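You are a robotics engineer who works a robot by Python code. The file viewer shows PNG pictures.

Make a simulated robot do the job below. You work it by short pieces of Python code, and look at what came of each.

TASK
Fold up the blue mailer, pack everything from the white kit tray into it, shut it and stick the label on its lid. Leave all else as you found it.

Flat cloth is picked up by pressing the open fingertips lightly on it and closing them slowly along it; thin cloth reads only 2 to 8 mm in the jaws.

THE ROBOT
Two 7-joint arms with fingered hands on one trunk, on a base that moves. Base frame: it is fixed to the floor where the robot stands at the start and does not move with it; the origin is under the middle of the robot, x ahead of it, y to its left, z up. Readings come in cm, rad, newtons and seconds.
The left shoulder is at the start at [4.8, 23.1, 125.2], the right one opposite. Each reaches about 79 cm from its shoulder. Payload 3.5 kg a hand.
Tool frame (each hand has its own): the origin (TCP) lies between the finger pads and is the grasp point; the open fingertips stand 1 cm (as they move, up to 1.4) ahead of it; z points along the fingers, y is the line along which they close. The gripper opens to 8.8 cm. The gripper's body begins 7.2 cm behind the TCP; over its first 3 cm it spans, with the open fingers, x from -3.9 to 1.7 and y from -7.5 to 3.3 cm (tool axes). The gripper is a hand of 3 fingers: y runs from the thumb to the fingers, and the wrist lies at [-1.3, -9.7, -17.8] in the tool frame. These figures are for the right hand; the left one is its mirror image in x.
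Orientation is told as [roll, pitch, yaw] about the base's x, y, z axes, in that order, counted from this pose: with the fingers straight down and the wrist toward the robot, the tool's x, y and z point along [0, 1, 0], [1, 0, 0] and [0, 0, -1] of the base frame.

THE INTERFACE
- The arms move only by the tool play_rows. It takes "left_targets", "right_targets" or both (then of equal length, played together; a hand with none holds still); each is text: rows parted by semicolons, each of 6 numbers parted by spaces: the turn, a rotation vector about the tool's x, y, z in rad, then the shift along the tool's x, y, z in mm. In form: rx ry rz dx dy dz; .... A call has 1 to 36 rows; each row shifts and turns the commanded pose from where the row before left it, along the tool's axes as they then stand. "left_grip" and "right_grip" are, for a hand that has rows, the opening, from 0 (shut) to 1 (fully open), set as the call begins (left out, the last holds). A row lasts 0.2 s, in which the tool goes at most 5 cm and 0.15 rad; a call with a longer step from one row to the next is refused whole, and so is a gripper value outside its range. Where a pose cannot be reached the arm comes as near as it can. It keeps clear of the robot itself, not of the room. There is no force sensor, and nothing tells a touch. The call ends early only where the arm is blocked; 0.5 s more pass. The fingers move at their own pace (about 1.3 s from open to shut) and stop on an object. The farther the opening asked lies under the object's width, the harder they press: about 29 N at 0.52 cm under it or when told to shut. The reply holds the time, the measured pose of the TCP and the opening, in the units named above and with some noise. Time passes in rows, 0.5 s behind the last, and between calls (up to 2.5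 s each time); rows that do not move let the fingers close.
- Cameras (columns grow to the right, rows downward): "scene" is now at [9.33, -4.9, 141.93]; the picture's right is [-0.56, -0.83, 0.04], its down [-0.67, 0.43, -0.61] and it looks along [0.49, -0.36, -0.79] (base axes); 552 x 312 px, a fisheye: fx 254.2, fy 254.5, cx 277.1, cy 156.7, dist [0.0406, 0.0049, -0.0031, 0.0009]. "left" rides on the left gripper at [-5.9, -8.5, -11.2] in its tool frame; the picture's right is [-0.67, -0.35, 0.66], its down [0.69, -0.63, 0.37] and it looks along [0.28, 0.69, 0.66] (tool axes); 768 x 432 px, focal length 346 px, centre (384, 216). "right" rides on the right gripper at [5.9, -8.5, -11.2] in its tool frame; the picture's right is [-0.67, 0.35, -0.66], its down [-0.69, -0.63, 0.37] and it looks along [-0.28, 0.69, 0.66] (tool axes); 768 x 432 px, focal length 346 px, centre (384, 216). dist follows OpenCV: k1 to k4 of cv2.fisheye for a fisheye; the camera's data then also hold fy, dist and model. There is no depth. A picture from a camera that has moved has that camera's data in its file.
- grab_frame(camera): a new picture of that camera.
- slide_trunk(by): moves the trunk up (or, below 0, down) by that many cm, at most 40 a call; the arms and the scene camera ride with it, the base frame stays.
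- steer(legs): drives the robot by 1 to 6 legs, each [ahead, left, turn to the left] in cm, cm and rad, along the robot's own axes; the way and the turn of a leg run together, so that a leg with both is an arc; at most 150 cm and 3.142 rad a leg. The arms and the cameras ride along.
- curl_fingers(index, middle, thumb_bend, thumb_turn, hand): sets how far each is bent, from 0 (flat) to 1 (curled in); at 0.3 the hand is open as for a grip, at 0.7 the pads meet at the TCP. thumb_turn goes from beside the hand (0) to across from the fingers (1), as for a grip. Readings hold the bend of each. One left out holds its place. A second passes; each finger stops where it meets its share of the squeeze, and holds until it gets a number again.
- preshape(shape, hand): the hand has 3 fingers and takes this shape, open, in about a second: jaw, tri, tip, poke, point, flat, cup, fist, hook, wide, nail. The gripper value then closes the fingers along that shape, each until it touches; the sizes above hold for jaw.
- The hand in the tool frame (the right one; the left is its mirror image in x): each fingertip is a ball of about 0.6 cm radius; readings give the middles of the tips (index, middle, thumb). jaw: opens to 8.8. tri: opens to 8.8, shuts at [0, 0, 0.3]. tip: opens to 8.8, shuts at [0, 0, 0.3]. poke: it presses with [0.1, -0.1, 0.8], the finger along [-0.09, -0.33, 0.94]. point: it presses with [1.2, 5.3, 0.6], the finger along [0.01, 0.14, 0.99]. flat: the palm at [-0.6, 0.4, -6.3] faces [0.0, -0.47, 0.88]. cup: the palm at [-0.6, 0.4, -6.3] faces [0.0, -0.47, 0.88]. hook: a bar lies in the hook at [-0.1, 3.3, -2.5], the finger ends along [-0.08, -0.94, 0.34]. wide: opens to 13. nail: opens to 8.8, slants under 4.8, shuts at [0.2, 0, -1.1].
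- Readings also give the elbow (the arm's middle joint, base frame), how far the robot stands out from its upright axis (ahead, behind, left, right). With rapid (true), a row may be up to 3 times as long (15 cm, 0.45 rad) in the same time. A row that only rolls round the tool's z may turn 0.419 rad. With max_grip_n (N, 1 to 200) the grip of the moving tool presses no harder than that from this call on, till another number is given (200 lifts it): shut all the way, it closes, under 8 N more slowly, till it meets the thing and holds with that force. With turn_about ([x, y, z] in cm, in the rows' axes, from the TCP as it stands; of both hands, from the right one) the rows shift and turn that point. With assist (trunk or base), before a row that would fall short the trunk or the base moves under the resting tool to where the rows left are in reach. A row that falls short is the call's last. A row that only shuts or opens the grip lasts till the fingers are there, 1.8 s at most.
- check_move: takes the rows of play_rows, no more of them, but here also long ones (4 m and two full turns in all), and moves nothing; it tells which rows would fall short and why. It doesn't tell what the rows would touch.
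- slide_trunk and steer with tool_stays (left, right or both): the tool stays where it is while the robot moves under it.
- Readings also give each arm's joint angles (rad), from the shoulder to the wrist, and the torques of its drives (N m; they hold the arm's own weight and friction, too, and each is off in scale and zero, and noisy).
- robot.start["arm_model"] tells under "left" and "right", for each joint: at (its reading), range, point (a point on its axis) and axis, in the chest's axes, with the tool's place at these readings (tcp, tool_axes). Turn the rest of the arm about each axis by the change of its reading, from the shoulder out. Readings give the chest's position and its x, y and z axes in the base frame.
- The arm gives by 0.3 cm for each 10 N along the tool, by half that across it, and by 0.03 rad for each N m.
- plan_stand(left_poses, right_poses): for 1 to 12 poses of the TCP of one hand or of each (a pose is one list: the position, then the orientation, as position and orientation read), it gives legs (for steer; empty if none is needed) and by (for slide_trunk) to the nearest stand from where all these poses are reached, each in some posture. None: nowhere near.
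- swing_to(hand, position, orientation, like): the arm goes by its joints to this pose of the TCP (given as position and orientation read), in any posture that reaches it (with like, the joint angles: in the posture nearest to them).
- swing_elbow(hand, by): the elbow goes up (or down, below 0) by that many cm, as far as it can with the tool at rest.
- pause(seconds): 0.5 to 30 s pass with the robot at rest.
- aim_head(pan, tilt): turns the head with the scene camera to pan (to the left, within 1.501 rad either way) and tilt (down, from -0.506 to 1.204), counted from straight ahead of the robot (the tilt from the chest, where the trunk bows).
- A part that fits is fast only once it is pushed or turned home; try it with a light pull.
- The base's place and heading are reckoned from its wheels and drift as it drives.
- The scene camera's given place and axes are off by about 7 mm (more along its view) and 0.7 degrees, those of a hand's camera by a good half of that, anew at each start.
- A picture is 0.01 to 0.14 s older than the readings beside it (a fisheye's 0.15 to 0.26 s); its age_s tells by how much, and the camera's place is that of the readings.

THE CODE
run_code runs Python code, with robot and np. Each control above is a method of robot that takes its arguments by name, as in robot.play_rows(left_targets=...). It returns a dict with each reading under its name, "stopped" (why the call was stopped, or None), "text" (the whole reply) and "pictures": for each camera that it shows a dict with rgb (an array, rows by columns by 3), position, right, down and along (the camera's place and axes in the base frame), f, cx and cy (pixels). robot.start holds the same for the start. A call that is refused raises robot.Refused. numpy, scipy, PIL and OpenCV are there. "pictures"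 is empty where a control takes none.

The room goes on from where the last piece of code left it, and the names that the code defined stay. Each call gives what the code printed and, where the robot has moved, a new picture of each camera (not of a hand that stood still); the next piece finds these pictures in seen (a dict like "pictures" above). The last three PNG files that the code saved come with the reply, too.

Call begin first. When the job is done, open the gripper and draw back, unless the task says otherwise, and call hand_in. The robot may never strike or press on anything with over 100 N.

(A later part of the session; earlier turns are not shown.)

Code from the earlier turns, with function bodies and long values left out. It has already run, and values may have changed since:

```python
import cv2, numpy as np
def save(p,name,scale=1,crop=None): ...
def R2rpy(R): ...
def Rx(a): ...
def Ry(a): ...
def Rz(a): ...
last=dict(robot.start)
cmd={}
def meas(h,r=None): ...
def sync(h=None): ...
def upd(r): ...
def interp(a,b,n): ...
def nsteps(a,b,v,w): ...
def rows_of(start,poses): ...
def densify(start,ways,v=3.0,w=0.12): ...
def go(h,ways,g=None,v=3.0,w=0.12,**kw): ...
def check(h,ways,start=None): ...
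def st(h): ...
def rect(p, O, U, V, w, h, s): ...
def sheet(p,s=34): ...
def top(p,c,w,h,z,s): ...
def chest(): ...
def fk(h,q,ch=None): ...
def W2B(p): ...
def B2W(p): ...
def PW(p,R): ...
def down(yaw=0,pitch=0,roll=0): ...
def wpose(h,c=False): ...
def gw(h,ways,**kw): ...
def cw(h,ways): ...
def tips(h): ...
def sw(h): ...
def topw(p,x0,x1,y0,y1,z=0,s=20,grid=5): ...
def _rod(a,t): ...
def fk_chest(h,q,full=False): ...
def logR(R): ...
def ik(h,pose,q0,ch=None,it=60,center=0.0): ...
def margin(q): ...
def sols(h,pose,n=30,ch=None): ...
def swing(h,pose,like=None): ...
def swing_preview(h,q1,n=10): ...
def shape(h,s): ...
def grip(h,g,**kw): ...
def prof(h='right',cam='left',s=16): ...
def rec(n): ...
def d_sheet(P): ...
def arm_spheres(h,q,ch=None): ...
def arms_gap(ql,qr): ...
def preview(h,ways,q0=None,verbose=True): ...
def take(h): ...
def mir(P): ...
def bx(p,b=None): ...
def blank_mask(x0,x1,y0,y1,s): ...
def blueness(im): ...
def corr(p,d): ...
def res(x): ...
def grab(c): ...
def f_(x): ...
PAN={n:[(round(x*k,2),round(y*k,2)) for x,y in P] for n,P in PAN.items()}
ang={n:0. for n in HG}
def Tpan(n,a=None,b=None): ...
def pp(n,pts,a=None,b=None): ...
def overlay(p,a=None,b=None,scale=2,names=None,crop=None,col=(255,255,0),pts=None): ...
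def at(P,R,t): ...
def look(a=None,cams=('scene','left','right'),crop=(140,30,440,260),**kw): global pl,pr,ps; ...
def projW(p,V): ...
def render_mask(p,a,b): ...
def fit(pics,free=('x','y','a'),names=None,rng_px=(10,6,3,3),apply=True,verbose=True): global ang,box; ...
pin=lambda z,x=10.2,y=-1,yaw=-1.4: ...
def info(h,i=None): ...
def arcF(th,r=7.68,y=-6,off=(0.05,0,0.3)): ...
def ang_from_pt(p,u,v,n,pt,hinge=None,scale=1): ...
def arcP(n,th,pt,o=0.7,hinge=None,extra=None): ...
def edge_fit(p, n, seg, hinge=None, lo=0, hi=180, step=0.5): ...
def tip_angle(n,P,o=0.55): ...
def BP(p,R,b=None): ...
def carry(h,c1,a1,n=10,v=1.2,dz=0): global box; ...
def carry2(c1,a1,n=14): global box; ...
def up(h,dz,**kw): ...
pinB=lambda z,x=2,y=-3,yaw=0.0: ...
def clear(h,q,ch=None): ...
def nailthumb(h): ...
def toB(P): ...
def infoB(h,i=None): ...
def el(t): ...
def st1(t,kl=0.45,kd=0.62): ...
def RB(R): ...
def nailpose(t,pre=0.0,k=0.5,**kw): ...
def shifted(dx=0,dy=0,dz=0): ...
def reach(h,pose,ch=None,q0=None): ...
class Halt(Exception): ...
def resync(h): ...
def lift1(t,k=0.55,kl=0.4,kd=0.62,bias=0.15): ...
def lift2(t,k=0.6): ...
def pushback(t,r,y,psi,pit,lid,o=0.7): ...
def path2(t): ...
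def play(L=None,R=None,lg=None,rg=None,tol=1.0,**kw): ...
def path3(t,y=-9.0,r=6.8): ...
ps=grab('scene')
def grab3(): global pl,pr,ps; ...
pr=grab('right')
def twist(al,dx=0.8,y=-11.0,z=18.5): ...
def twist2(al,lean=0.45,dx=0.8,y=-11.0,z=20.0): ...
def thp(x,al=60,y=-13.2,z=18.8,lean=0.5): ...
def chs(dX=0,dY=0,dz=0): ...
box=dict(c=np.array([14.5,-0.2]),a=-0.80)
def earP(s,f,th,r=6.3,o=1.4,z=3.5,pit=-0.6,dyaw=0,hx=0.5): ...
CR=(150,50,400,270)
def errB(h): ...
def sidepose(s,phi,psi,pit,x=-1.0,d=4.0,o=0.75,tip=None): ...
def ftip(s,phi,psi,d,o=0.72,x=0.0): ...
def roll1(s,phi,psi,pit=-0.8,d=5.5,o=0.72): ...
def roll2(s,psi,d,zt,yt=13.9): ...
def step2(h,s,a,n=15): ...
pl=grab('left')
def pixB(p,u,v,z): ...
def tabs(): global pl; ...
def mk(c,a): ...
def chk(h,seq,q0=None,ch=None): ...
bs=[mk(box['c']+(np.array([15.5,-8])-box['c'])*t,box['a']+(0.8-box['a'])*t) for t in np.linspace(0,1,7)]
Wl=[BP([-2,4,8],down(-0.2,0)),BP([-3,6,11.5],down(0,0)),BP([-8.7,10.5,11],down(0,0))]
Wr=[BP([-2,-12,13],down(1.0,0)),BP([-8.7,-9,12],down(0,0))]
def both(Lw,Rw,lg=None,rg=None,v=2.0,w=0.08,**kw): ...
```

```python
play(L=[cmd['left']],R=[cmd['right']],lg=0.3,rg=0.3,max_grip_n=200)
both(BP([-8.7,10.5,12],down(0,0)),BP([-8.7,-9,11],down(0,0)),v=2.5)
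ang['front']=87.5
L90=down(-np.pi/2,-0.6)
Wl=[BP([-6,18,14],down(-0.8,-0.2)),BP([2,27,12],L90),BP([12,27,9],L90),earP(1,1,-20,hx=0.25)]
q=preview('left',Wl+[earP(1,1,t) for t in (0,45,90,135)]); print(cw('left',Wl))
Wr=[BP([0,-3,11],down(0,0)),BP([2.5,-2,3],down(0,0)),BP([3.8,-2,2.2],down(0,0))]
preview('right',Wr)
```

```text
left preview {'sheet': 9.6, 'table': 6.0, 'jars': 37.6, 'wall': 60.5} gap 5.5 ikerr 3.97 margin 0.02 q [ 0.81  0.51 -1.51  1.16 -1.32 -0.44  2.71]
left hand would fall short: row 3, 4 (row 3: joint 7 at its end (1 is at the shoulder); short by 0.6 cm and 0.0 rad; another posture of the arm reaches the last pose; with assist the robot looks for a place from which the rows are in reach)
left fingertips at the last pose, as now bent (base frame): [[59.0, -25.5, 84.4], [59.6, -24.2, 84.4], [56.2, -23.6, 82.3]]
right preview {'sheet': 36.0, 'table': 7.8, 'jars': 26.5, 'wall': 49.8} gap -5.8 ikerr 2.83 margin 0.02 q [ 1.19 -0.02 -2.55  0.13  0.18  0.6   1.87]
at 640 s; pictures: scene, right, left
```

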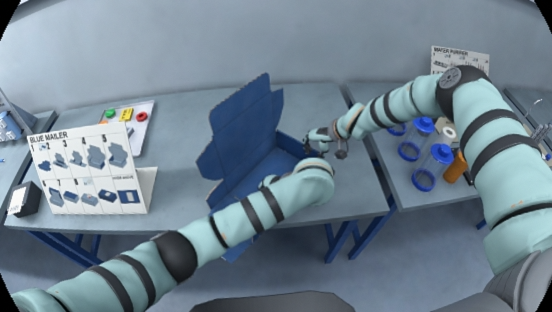

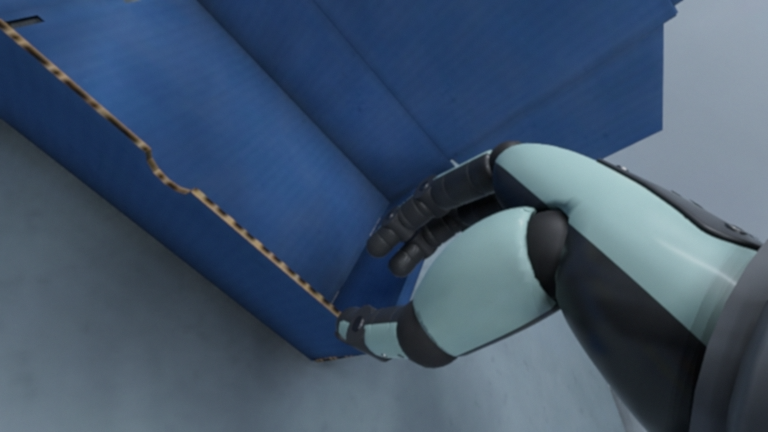

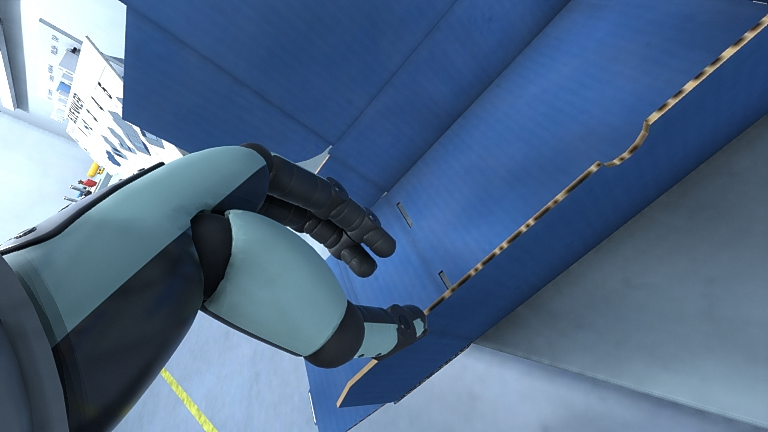

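```python
Wl=[BP([-6,18,14],down(-0.8,-0.2)),BP([-2,28,14],down(-1.3,-0.35))]
preview('left',Wl); gw('left',Wl,g=0.03,v=3.5)
r=upd(robot.steer(legs=[[7,-1.5,0]],tool_stays='both')); print(r['stopped']); sync(); sw('left'); sw('right')
T=BP([7,28,12],L90)
q,ep,er,_=ik('left',PW(*T),[0.26,0.83,-0.84,1.46,-0.4,0.36,0.92],it=80); print(q.round(2),ep,clear('left',q))
print(cw('left',[T,BP([12,27,9],L90),earP(1,1,-20,hx=0.25)]+[earP(1,1,t) for t in (0,45,90,135)]))
preview('right',Wr)
```

```text
left preview {'sheet': 27.3, 'table': 17.3, 'jars': 37.6, 'wall': 67.4} gap 5.5 ikerr 0.01 margin 0.21 q [ 0.98  1.01 -1.85  2.31 -0.05 -1.29  2.17]
None
left W [-7.39  9.07 14.21] rpy [-0.001 -0.35  -0.475] err [0. 0. 0.] ang 0.0 w 0.29 bend [0.69, 0.69, 0.69, 1.0] q [ 0.82  1.07 -1.91  2.46 -0.18 -1.46  2.18]
right W [ 15.39 -20.77  11.48] rpy [-0.001 -0.001  0.823] err [0. 0. 0.] ang 0.0 w 2.66 bend [0.59, 0.58, 0.58, 1.0] q [ 1.5   0.84 -2.17  1.58  0.47 -0.09  1.36]
[-0.15  1.04 -0.63  2.05 -0.32  0.02  0.98] 0.007190741498604528 {'sheet': np.float64(20.1), 'table': np.float64(16.2), 'jars': np.float64(71.4), 'wall': np.float64(71.8)}
every row is in reach
left fingertips at the last pose, as now bent (base frame): [[62.3, -36.8, 83.6], [62.9, -35.6, 83.6], [61.4, -35.8, 82.8]]
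right preview {'sheet': 38.0, 'table': 7.0, 'jars': 26.6, 'wall': 48.9} gap 21.9 ikerr 0.01 margin 0.28 q [ 1.37  0.24 -2.29  0.94  0.61  0.03  1.45]
at 646 s; pictures: scene, left
```

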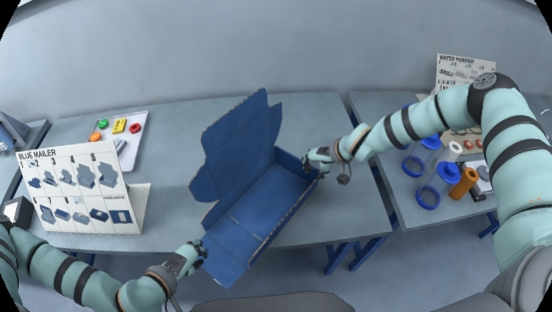

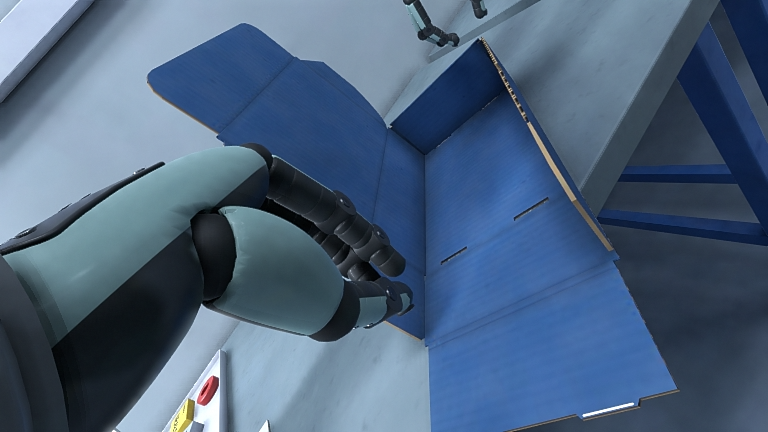

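```python
NE=lambda *ex:[n for n in PAN if n not in('bearR','fearR','innerR')+ex]
look(crop=CR,cams=()); fit([ps,pl],free=('x','y','a','back','lid','front','dustL'),names=NE())
Wr=[BP([0,-3,11],down(0,0)),BP([2.5,-2,3],down(0,0)),BP([3.8,-2,2.2],down(0,0))]
gw('right',Wr,g=0.05,v=2.5)
gw('right',[BP([3.8,-2,1.4],down(0,0)),BP([3.8,-2,0.6],down(0,0))],v=0.6); infoB('right')
T=BP([5,29,12],L90)
q,ep,er,_=ik('left',PW(*T),q,it=80)
q0=np.array(last['left_joint angles'])
for t in np.linspace(0,1,6):
    qq=q0+(q-q0)*t; P,Q,_,_=fk('left',qq); print(toB(B2W(P)[None])[0].round(1),{k:float(v) for k,v in clear('left',qq).items()})
```

```text
fit [15.49 -7.71] 0.8272 {'back': np.float64(97.2), 'lid': np.float64(-10.9), 'front': np.float64(80.3), 'dustL': np.float64(-1.7)} n 473 med 0.56
right errB [-0.15 -0.07  0.71] tipB [[4.51, -1.59, 1.01], [4.51, -3.05, 0.98], [2.82, -2.14, 1.05]] tq [7.3, 1.7, -0.49, 0.57, -0.22, -0.24, -0.04]
[-3.2 28.5 14.3] {'sheet': 30.3, 'table': 20.7, 'jars': 64.4, 'wall': 77.3}
[-4.7 26.6 12.7] {'sheet': 30.8, 'table': 18.9, 'jars': 62.3, 'wall': 76.6}
[-4.6 25.3 12. ] {'sheet': 29.8, 'table': 17.8, 'jars': 61.7, 'wall': 75.4}
[-2.7 24.8 11.7] {'sheet': 27.0, 'table': 17.1, 'jars': 63.0, 'wall': 74.1}
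[ 0.6 26.  11.7] {'sheet': 24.2, 'table': 16.7, 'jars': 66.3, 'wall': 73.2}
[ 5. 29. 12.] {'sheet': 21.1, 'table': 16.7, 'jars': 71.5, 'wall': 73.3}
at 650 s; pictures: scene, right
```

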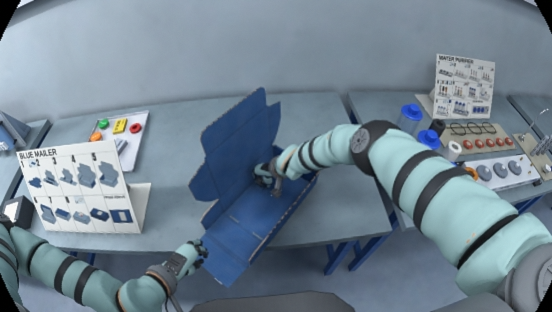

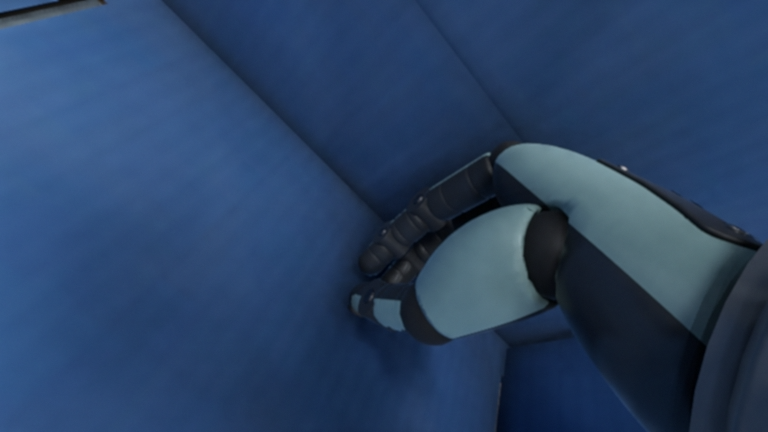

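```python
swing('left',T,like=q); sw('left')
ang.update(back=86.5,lid=0,front=87.5,dustL=0)
look(crop=CR,cams=()); fit([ps,pl],free=('x','y','a'),names=NE())
look(crop=CR)
```

```text
left W [-2.55 15.64 12.05] rpy [-0.009 -0.602 -0.735] err [-0.08  0.03  0.05] ang 0.008 w 0.29 bend [0.69, 0.69, 0.69, 1.0] q [-0.21  1.03 -0.59  2.08 -0.49  0.03  1.12]
fit [15.36 -8.1 ] 0.8229 {} n 473 med 0.55
at 653 s; pictures: scene, left, a.png, b.png, c.png
```

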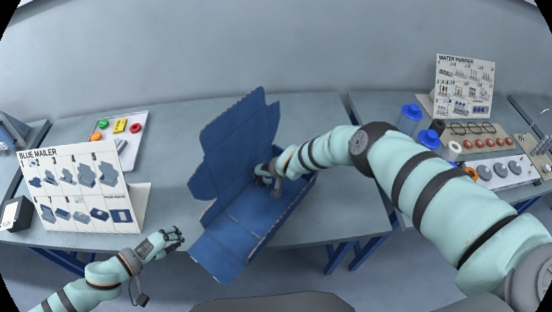

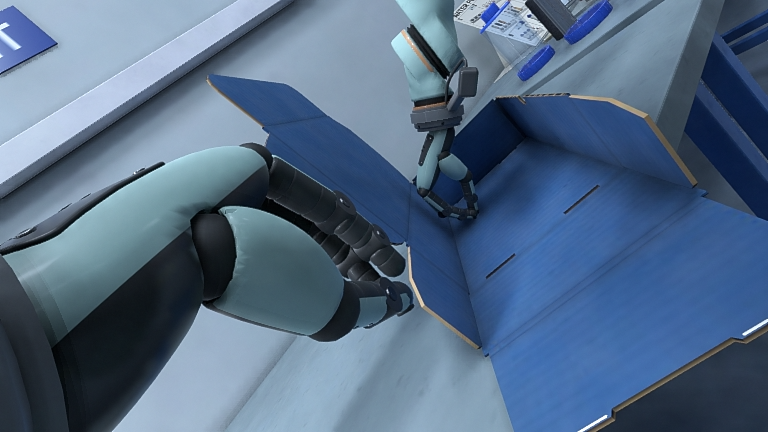

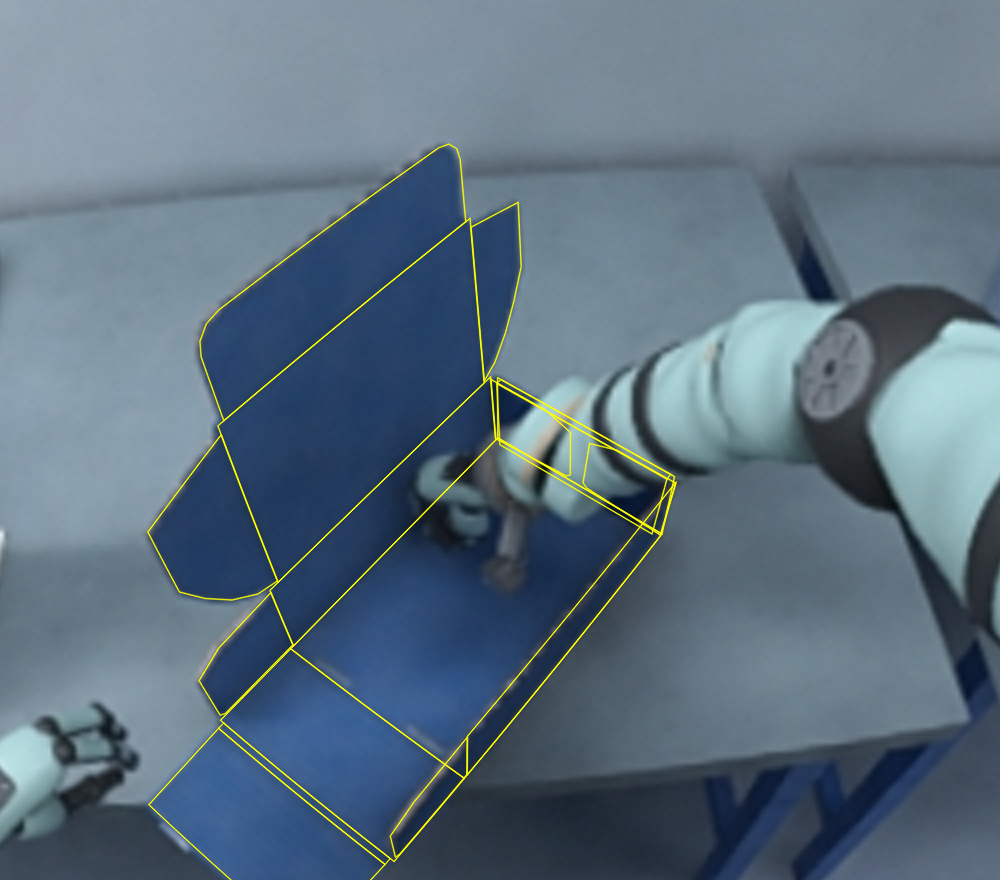

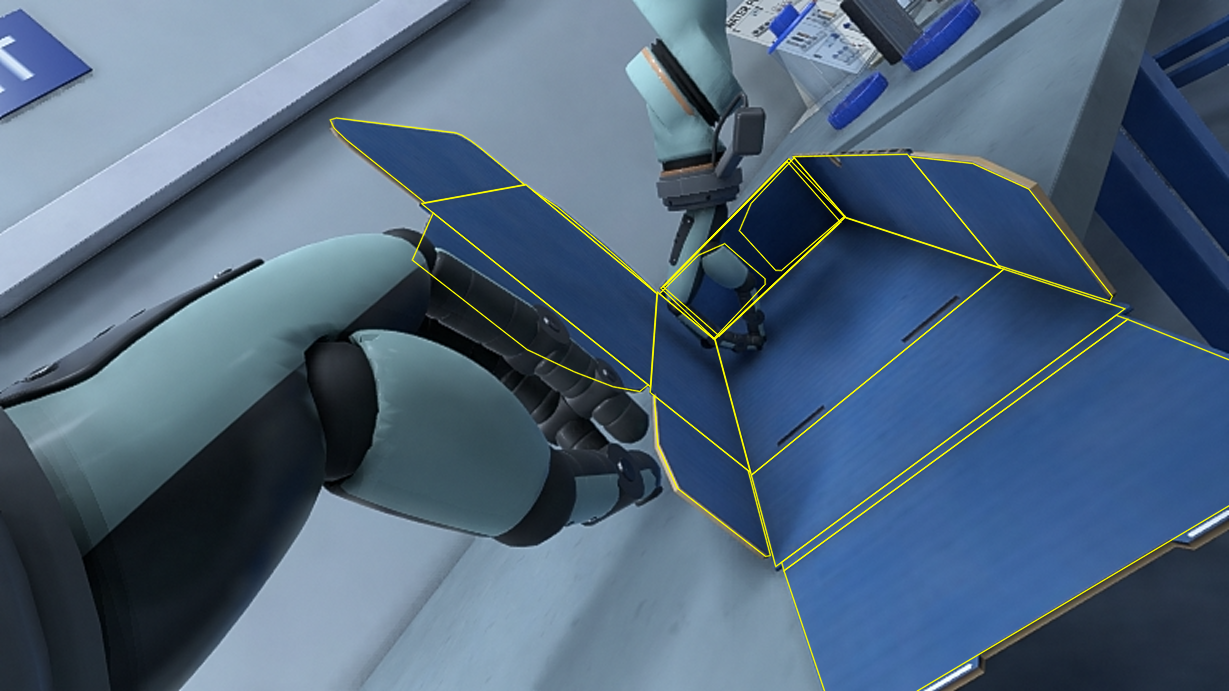

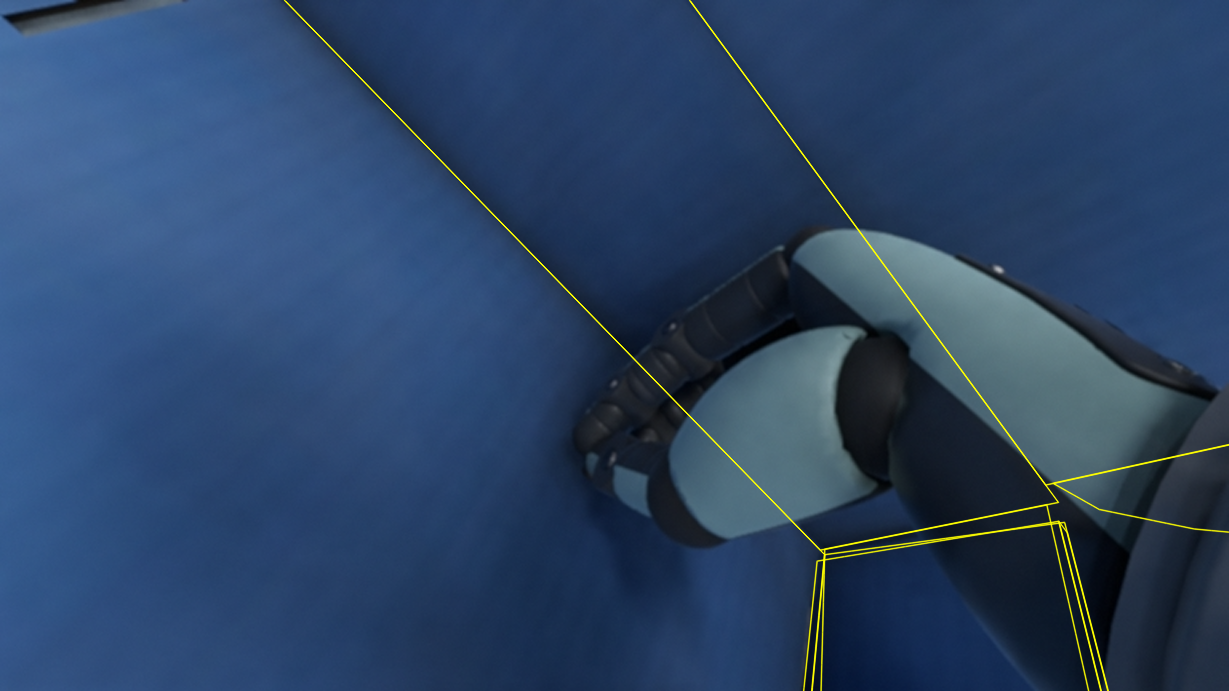

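```python
def fold_ear(h,s,f,hx=0.3,end=130):
    for a0,a1 in ((-15,20),(25,45),(50,90),(95,end)):
        gw(h,[earP(s,f,t,hx=hx) for t in range(a0,a1+1,5)],v=1.2); infoB(h)
        if np.linalg.norm(errB(h))>0.55: print('high'); return False
    return True
gw('left',[BP([12,27,9],L90),earP(1,1,-20,hx=0.3)],v=2.5)
ok=fold_ear('left',1,1)
ang['bearL']=133
look(crop=CR,cams=()); save(overlay(pl,scale=1.6),'d.png')
if ok:
    gw('left',[earP(1,1,t,hx=0.3) for t in range(125,69,-5)]+[BP([2,19,6],L90),BP([2,25,10],L90)],v=1.8)
    ang['bearL']=89
    look(crop=CR,cams=('scene','left'))
```

```text
left errB [0.24 0.09 0.01] tipB [[7.71, 18.53, 3.6], [9.14, 18.58, 3.73], [8.17, 19.83, 2.86]] tq [5.51, 2.63, 3.5, 3.66, -0.05, 0.43, 0.03]
left errB [ 0.06  0.04 -0.09] tipB [[4.81, 17.44, 3.54], [6.34, 17.58, 3.63], [5.36, 18.83, 2.76]] tq [4.89, 2.29, 3.0, 4.62, 0.06, 0.31, 0.11]
left errB [0.01 0.03 0.1 ] tipB [[2.01, 13.54, 3.76], [3.46, 13.42, 3.66], [2.48, 14.77, 2.95]] tq [6.17, 1.95, 2.73, 4.18, 0.02, 0.25, 0.11]
left errB [-0.08 -0.11 -0.02] tipB [[2.5, 9.03, 3.65], [4.03, 9.04, 3.62], [2.97, 10.25, 2.83]] tq [8.13, 1.74, 4.63, 3.22, 0.04, -0.17, 0.07]
at 668 s; pictures: scene, left, d.png, a.png, b.png
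```

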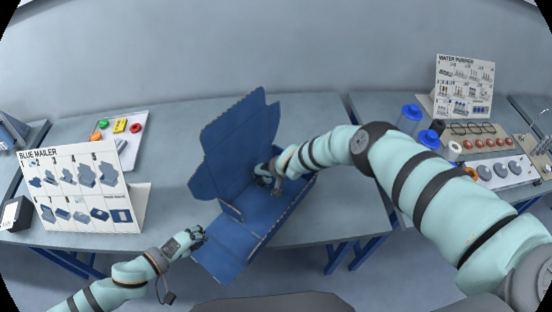

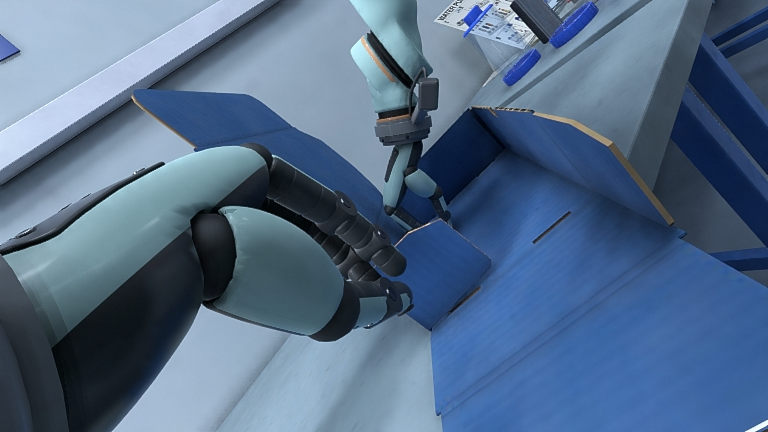

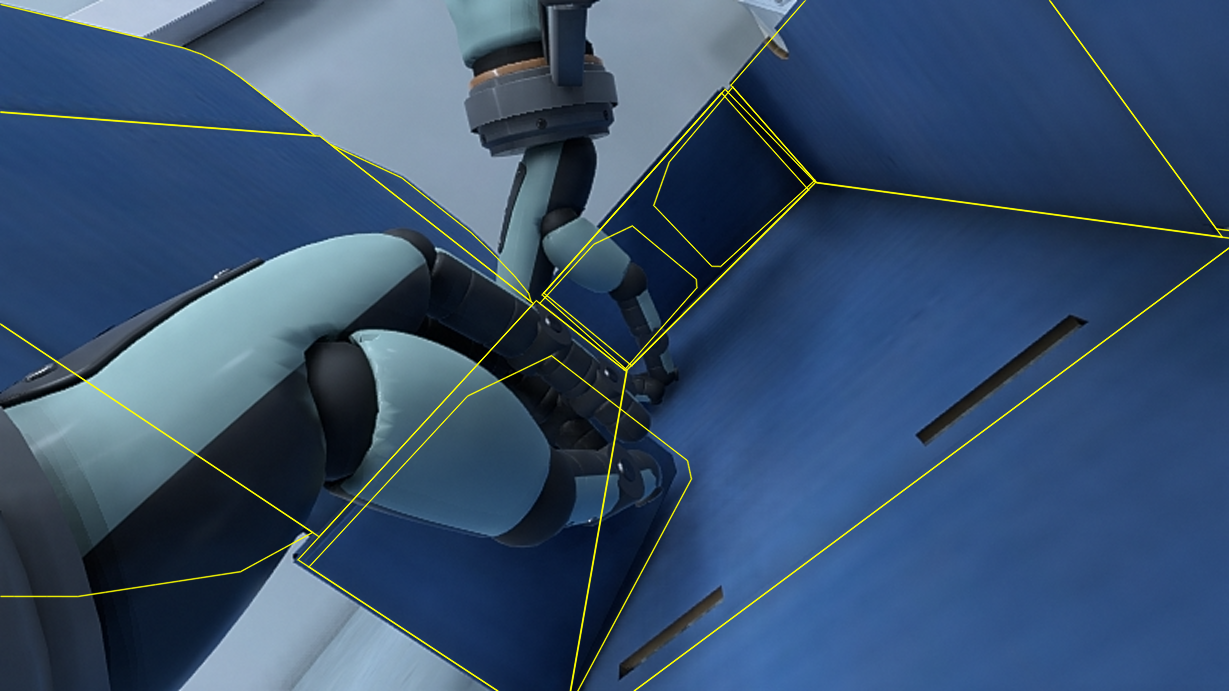

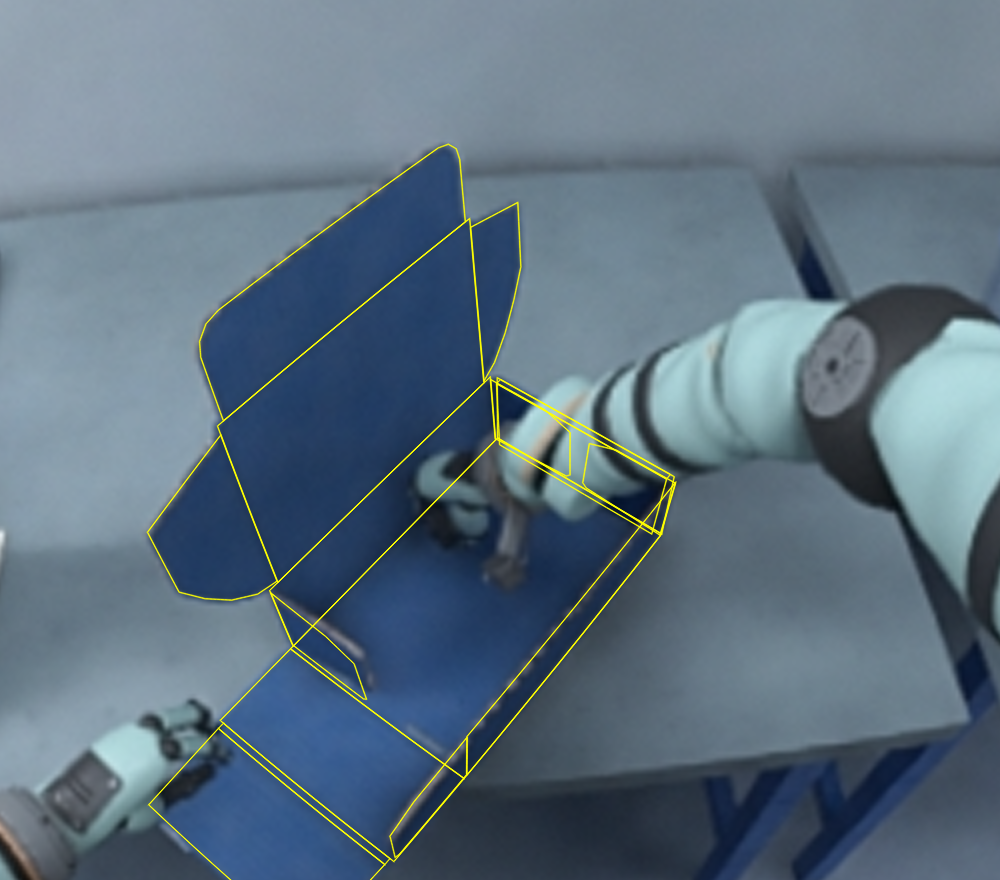

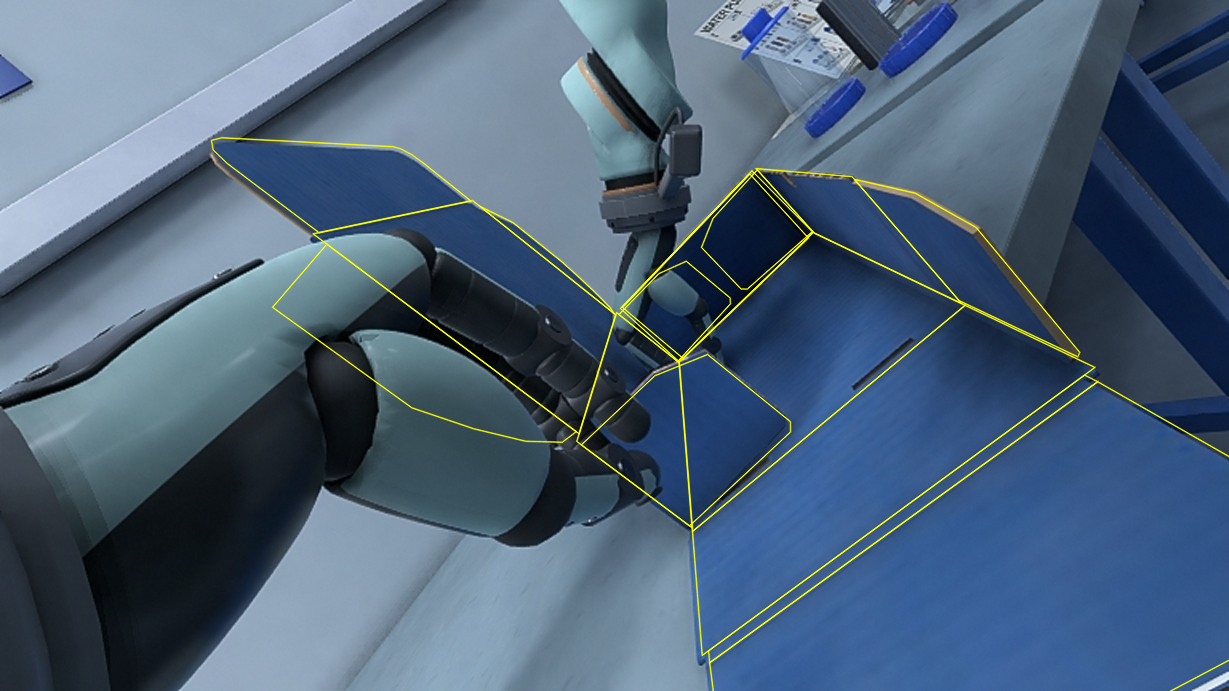

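```python
Wl=[BP([2,18,13],down(-np.pi/2,-0.3)),BP([2.5,9.5,11],down(-np.pi/2,-0.1))]
preview('left',Wl); gw('left',Wl,v=3)
look(crop=CR,cams=())
a=dict(ang); a['bearL']=90
save(overlay(pl,a,scale=2,names=['bearL','base','back']),'d.png'); save(overlay(pr,a,scale=1.6,names=['bearL','base','back']),'e.png')
```

```text
left preview {'sheet': 20.8, 'table': 15.9, 'jars': 53.5, 'wall': 58.1} gap 5.3 ikerr 0.0 margin 0.41 q [ 0.97  0.73 -1.43  1.76  0.7  -0.79  1.1 ]
at 670 s; pictures: scene, left, d.png, e.png
```

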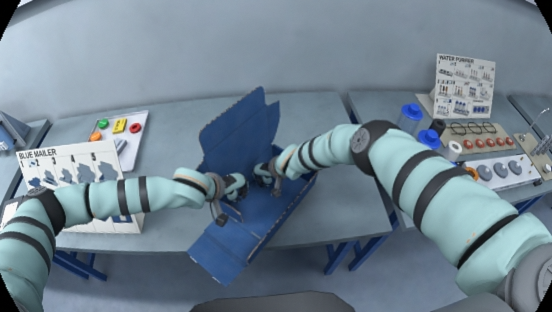

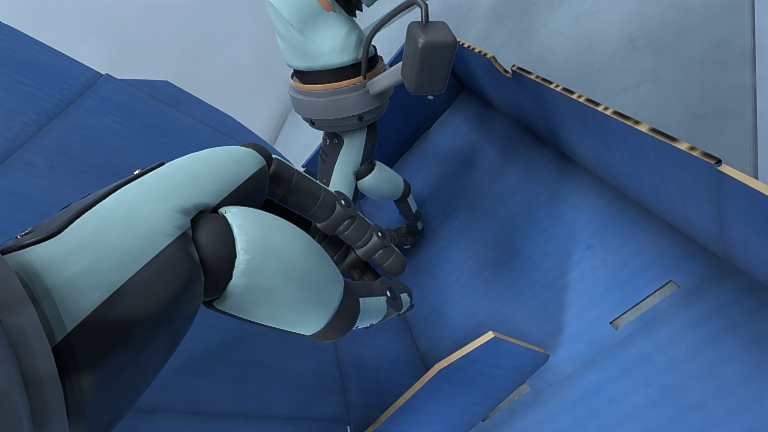

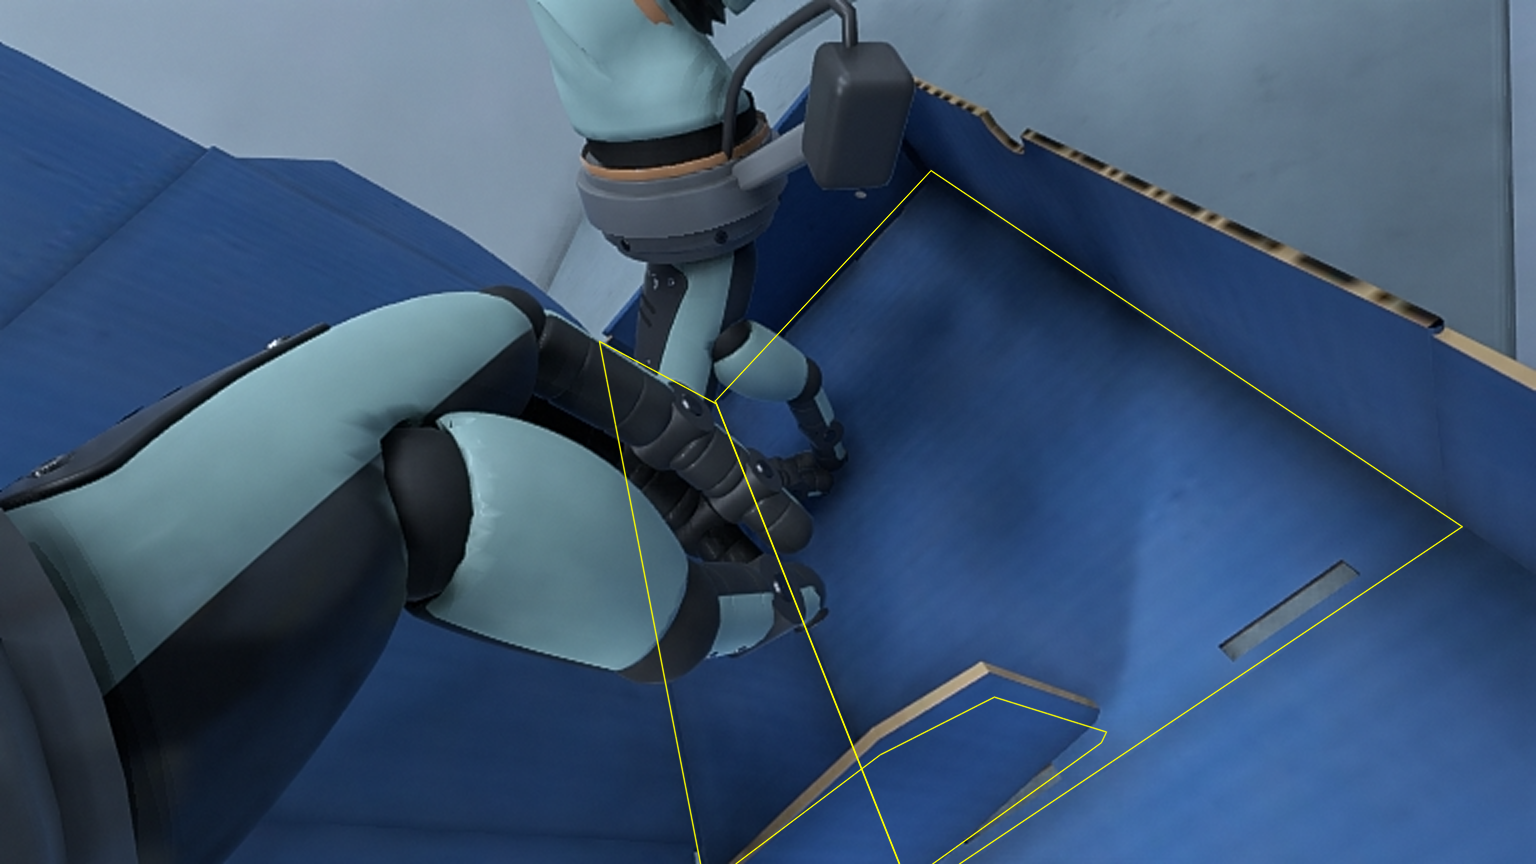

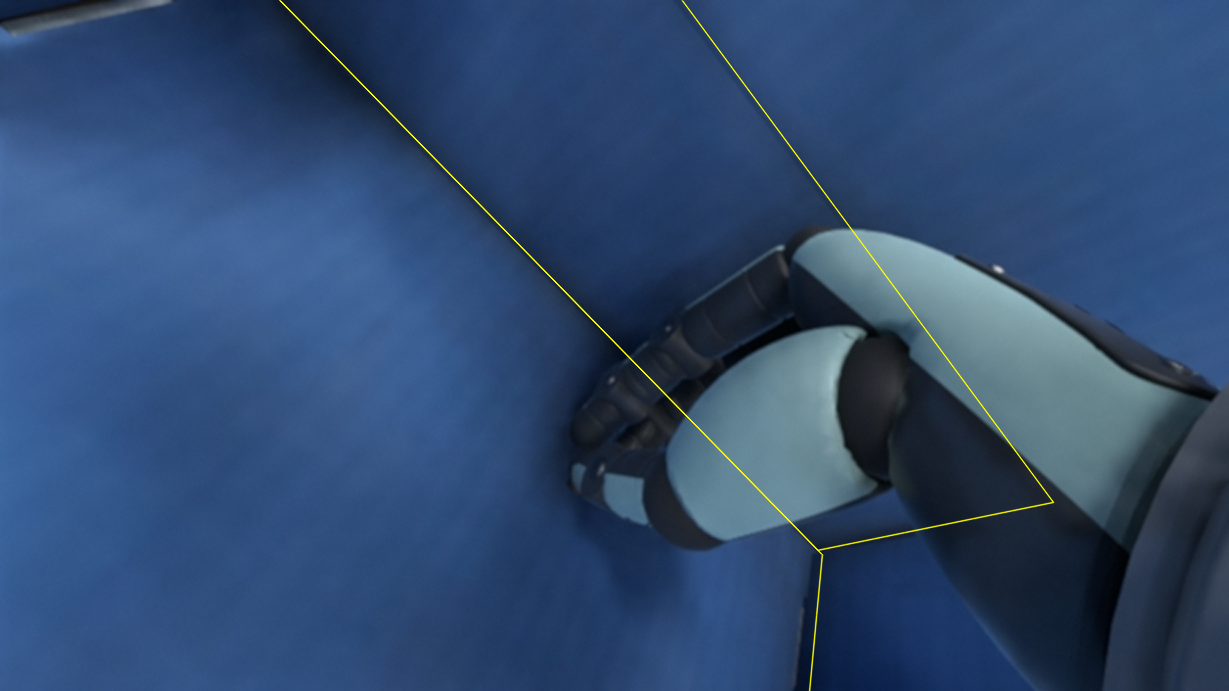

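```python
Rv=down(-np.pi/2,-0.05)
gw('left',[BP([2.8,9.3,6.3],Rv)],v=1.5)
gw('left',[BP([2.8,11.7,6.3],Rv)],v=0.6); infoB('left')
A=overlay(grab('left'),a,scale=1.2,names=['bearL','base'])
gw('left',[BP([2.8,9.5,6.3],Rv),BP([2.5,9.5,11],down(-np.pi/2,-0.1))],v=1.5)
pl=grab('left'); save(np.vstack([A,overlay(pl,a,scale=1.2,names=['bearL','base'])]),'d.png')
```

```text
left errB [ 0.24  0.07 -0.05] tipB [[2.57, 11.09, 6.03], [3.91, 10.95, 5.94], [3.04, 12.56, 5.98]] tq [9.98, 2.74, 5.37, 2.61, -0.08, 0.18, 0.02]
at 675 s; pictures: scene, d.png
```

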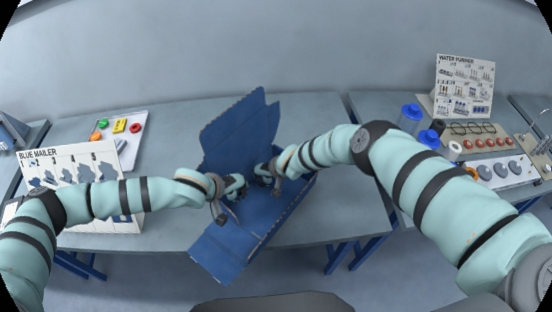

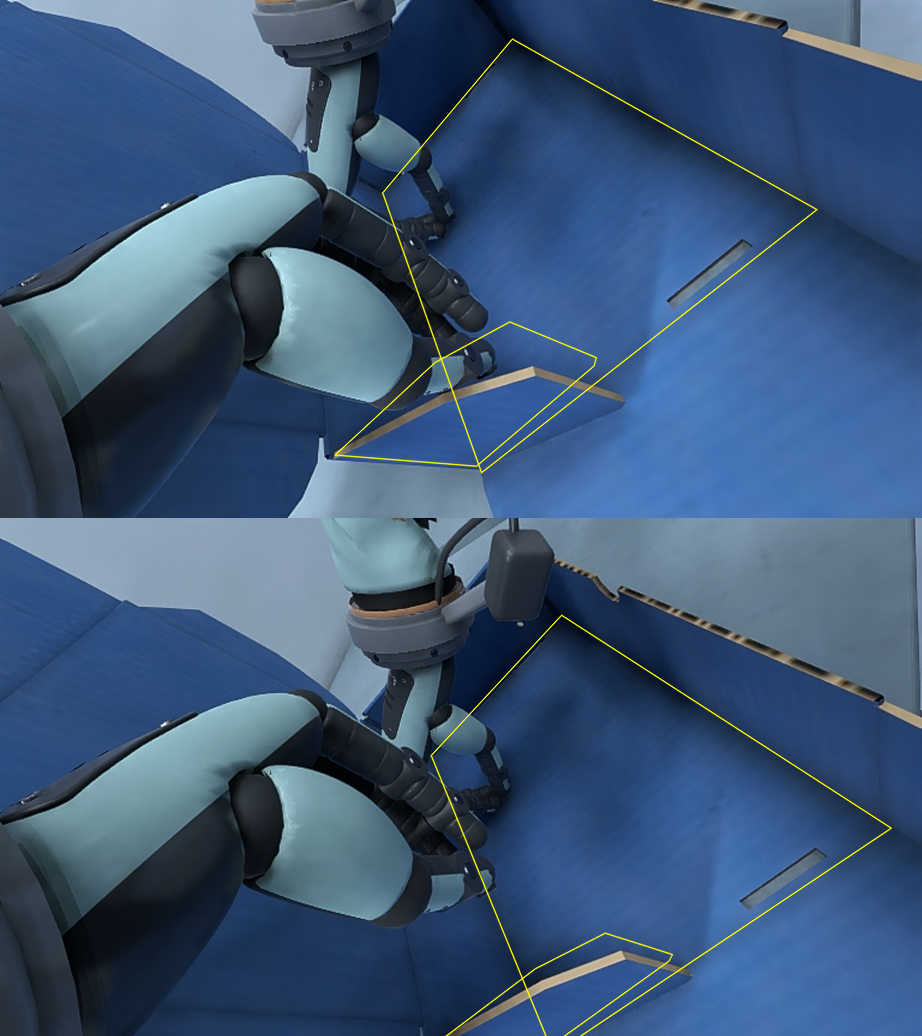

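```python
ang['bearL']=84
gw('left',[BP([2,18,13],down(-np.pi/2,-0.3)),BP([0,26,10],L90)],v=3)
up('right',1.6,v=1); gw('right',[BP([-2.5,-3.5,2.6],down(0,0))],v=1.5)
r=upd(robot.steer(legs=[[-7,0,0]],tool_stays='both')); print(r['stopped']); resync('right'); sync('left'); sw('left'); sw('right')
look(crop=CR,cams=()); fit([ps,pl],free=('x','y','a'),names=NE('bearL'))
gw('right',[BP([-4.6,-3.5,2.2],down(0,0))],v=1.2)
gw('right',[BP([-4.6,-3.5,1.4],down(0,0)),BP([-4.6,-3.5,0.65],down(0,0))],v=0.6); infoB('right')
Wl=[BP([-6,26,9],L90),BP([-12.5,24,5],L90),earP(1,-1,-18,hx=0.3)]
preview('left',Wl); print(cw('left',Wl+[earP(1,-1,t) for t in (0,45,90,135)]))
look(crop=CR,cams=('scene','left'))
```

```text
None
left W [-3.67  9.66  9.84] rpy [ 0.003 -0.6   -0.75 ] err [0. 0. 0.] ang 0.0 w 0.21 bend [0.69, 0.68, 0.69, 1.0] q [ 0.09  0.9  -0.83  1.93 -0.46 -0.12  1.19]
right W [ 16.4  -12.49   2.47] rpy [0.001 0.001 0.827] err [ 0.    0.01 -0.01] ang 0.0 w 0.34 bend [0.69, 0.68, 0.69, 1.0] q [ 1.35  0.22 -2.49  0.7   0.59  0.32  1.47]
fit [15.36 -8.2 ] 0.8221 {} n 428 med 0.56
right errB [0.11 0.03 0.73] tipB [[-3.7, -2.88, 1.07], [-3.7, -4.39, 1.15], [-5.37, -3.61, 1.01]] tq [9.89, 2.08, 0.17, -0.47, -0.18, -0.15, 0.0]
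left preview {'sheet': 26.4, 'table': 10.6, 'jars': 52.1, 'wall': 76.5} gap 14.0 ikerr 0.0 margin 0.53 q [ 0.09  0.43 -0.95  1.67 -0.62 -0.25  1.1 ]
every row is in reach
left fingertips at the last pose, as now bent (base frame): [[59.5, -42.6, 83.8], [60.2, -41.4, 83.7], [58.6, -41.6, 82.9]]
at 686 s; pictures: scene, right, left, a.png, b.png
```

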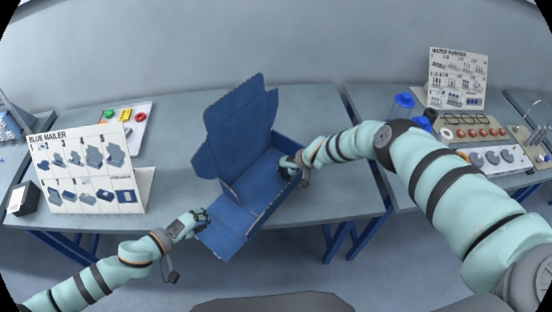

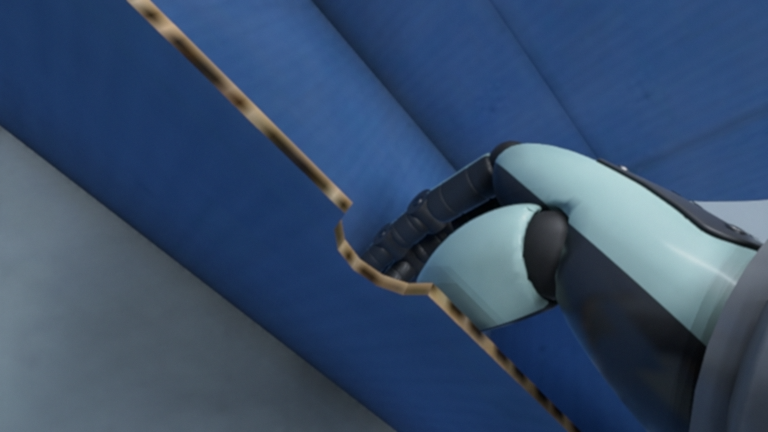

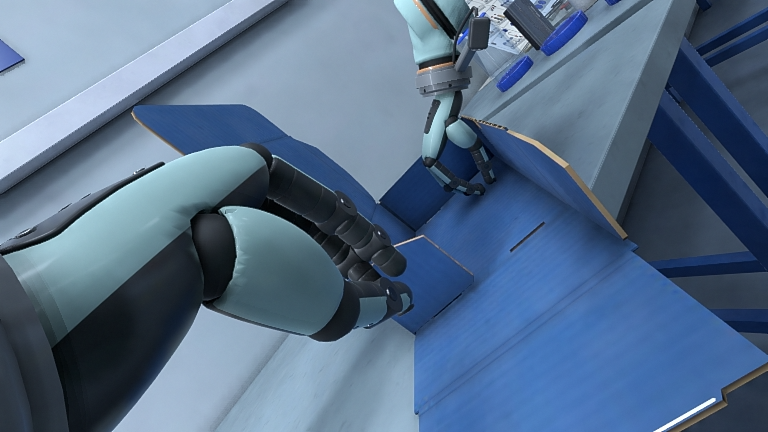

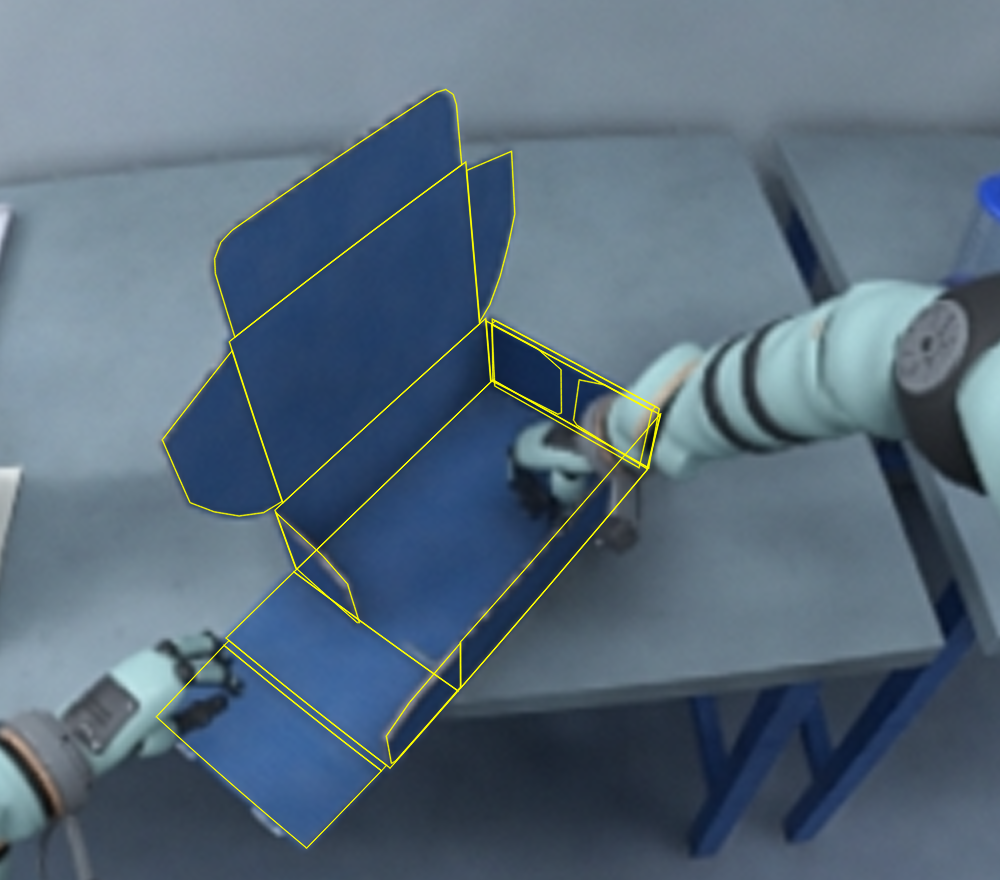

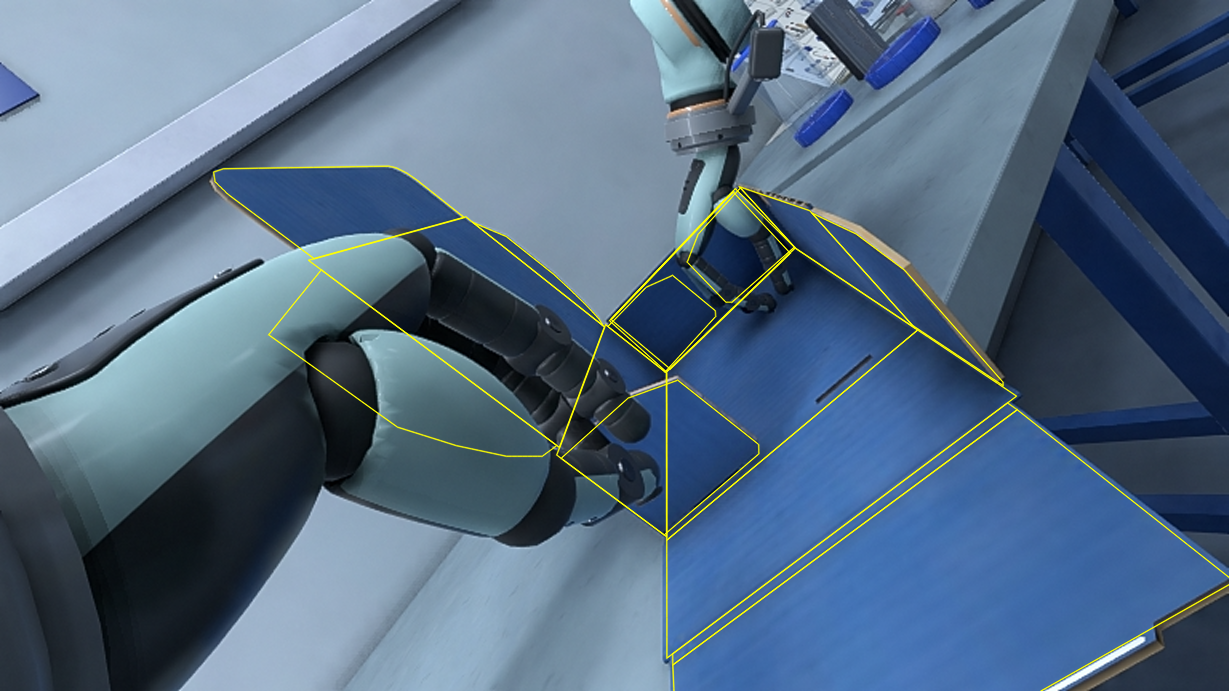

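```python
gw('left',Wl,v=2.5)
ok=fold_ear('left',1,-1,end=125)
if ok:
    gw('left',[earP(1,-1,128,hx=0.3)],v=1)
    gw('left',[earP(1,-1,t,hx=0.3) for t in range(125,69,-5)]+[BP([-2,19,7],L90),BP([2,18,13],down(-np.pi/2,-0.3)),BP([2.5,13,12],down(-np.pi/2,-0.15))],v=2)
    ang['fearL']=90
look(crop=CR,cams=('scene','left'))
```

```text
left errB [-0.01  0.07  0.08] tipB [[-8.41, 18.59, 3.74], [-7.05, 18.56, 3.7], [-7.94, 19.81, 2.93]] tq [4.08, 1.67, 3.56, 4.28, -0.03, 0.1, 0.06]
left errB [-0.02 -0.02  0.03] tipB [[-5.8, 17.54, 3.7], [-4.29, 17.36, 3.63], [-5.33, 18.76, 2.88]] tq [6.4, 0.95, 3.12, 4.44, 0.03, 0.15, 0.13]
left errB [ 0.11 -0.05 -0.08] tipB [[-2.83, 13.46, 3.59], [-1.44, 13.37, 3.48], [-2.36, 14.68, 2.77]] tq [7.48, 0.27, 3.12, 3.86, 0.01, 0.15, 0.02]
left errB [ 0.01 -0.01 -0.07] tipB [[-3.27, 9.64, 3.6], [-1.74, 9.5, 3.69], [-2.8, 10.86, 2.78]] tq [7.89, 0.61, 3.42, 4.38, 0.04, 0.24, 0.13]
at 703 s; pictures: scene, left, a.png, b.png
```

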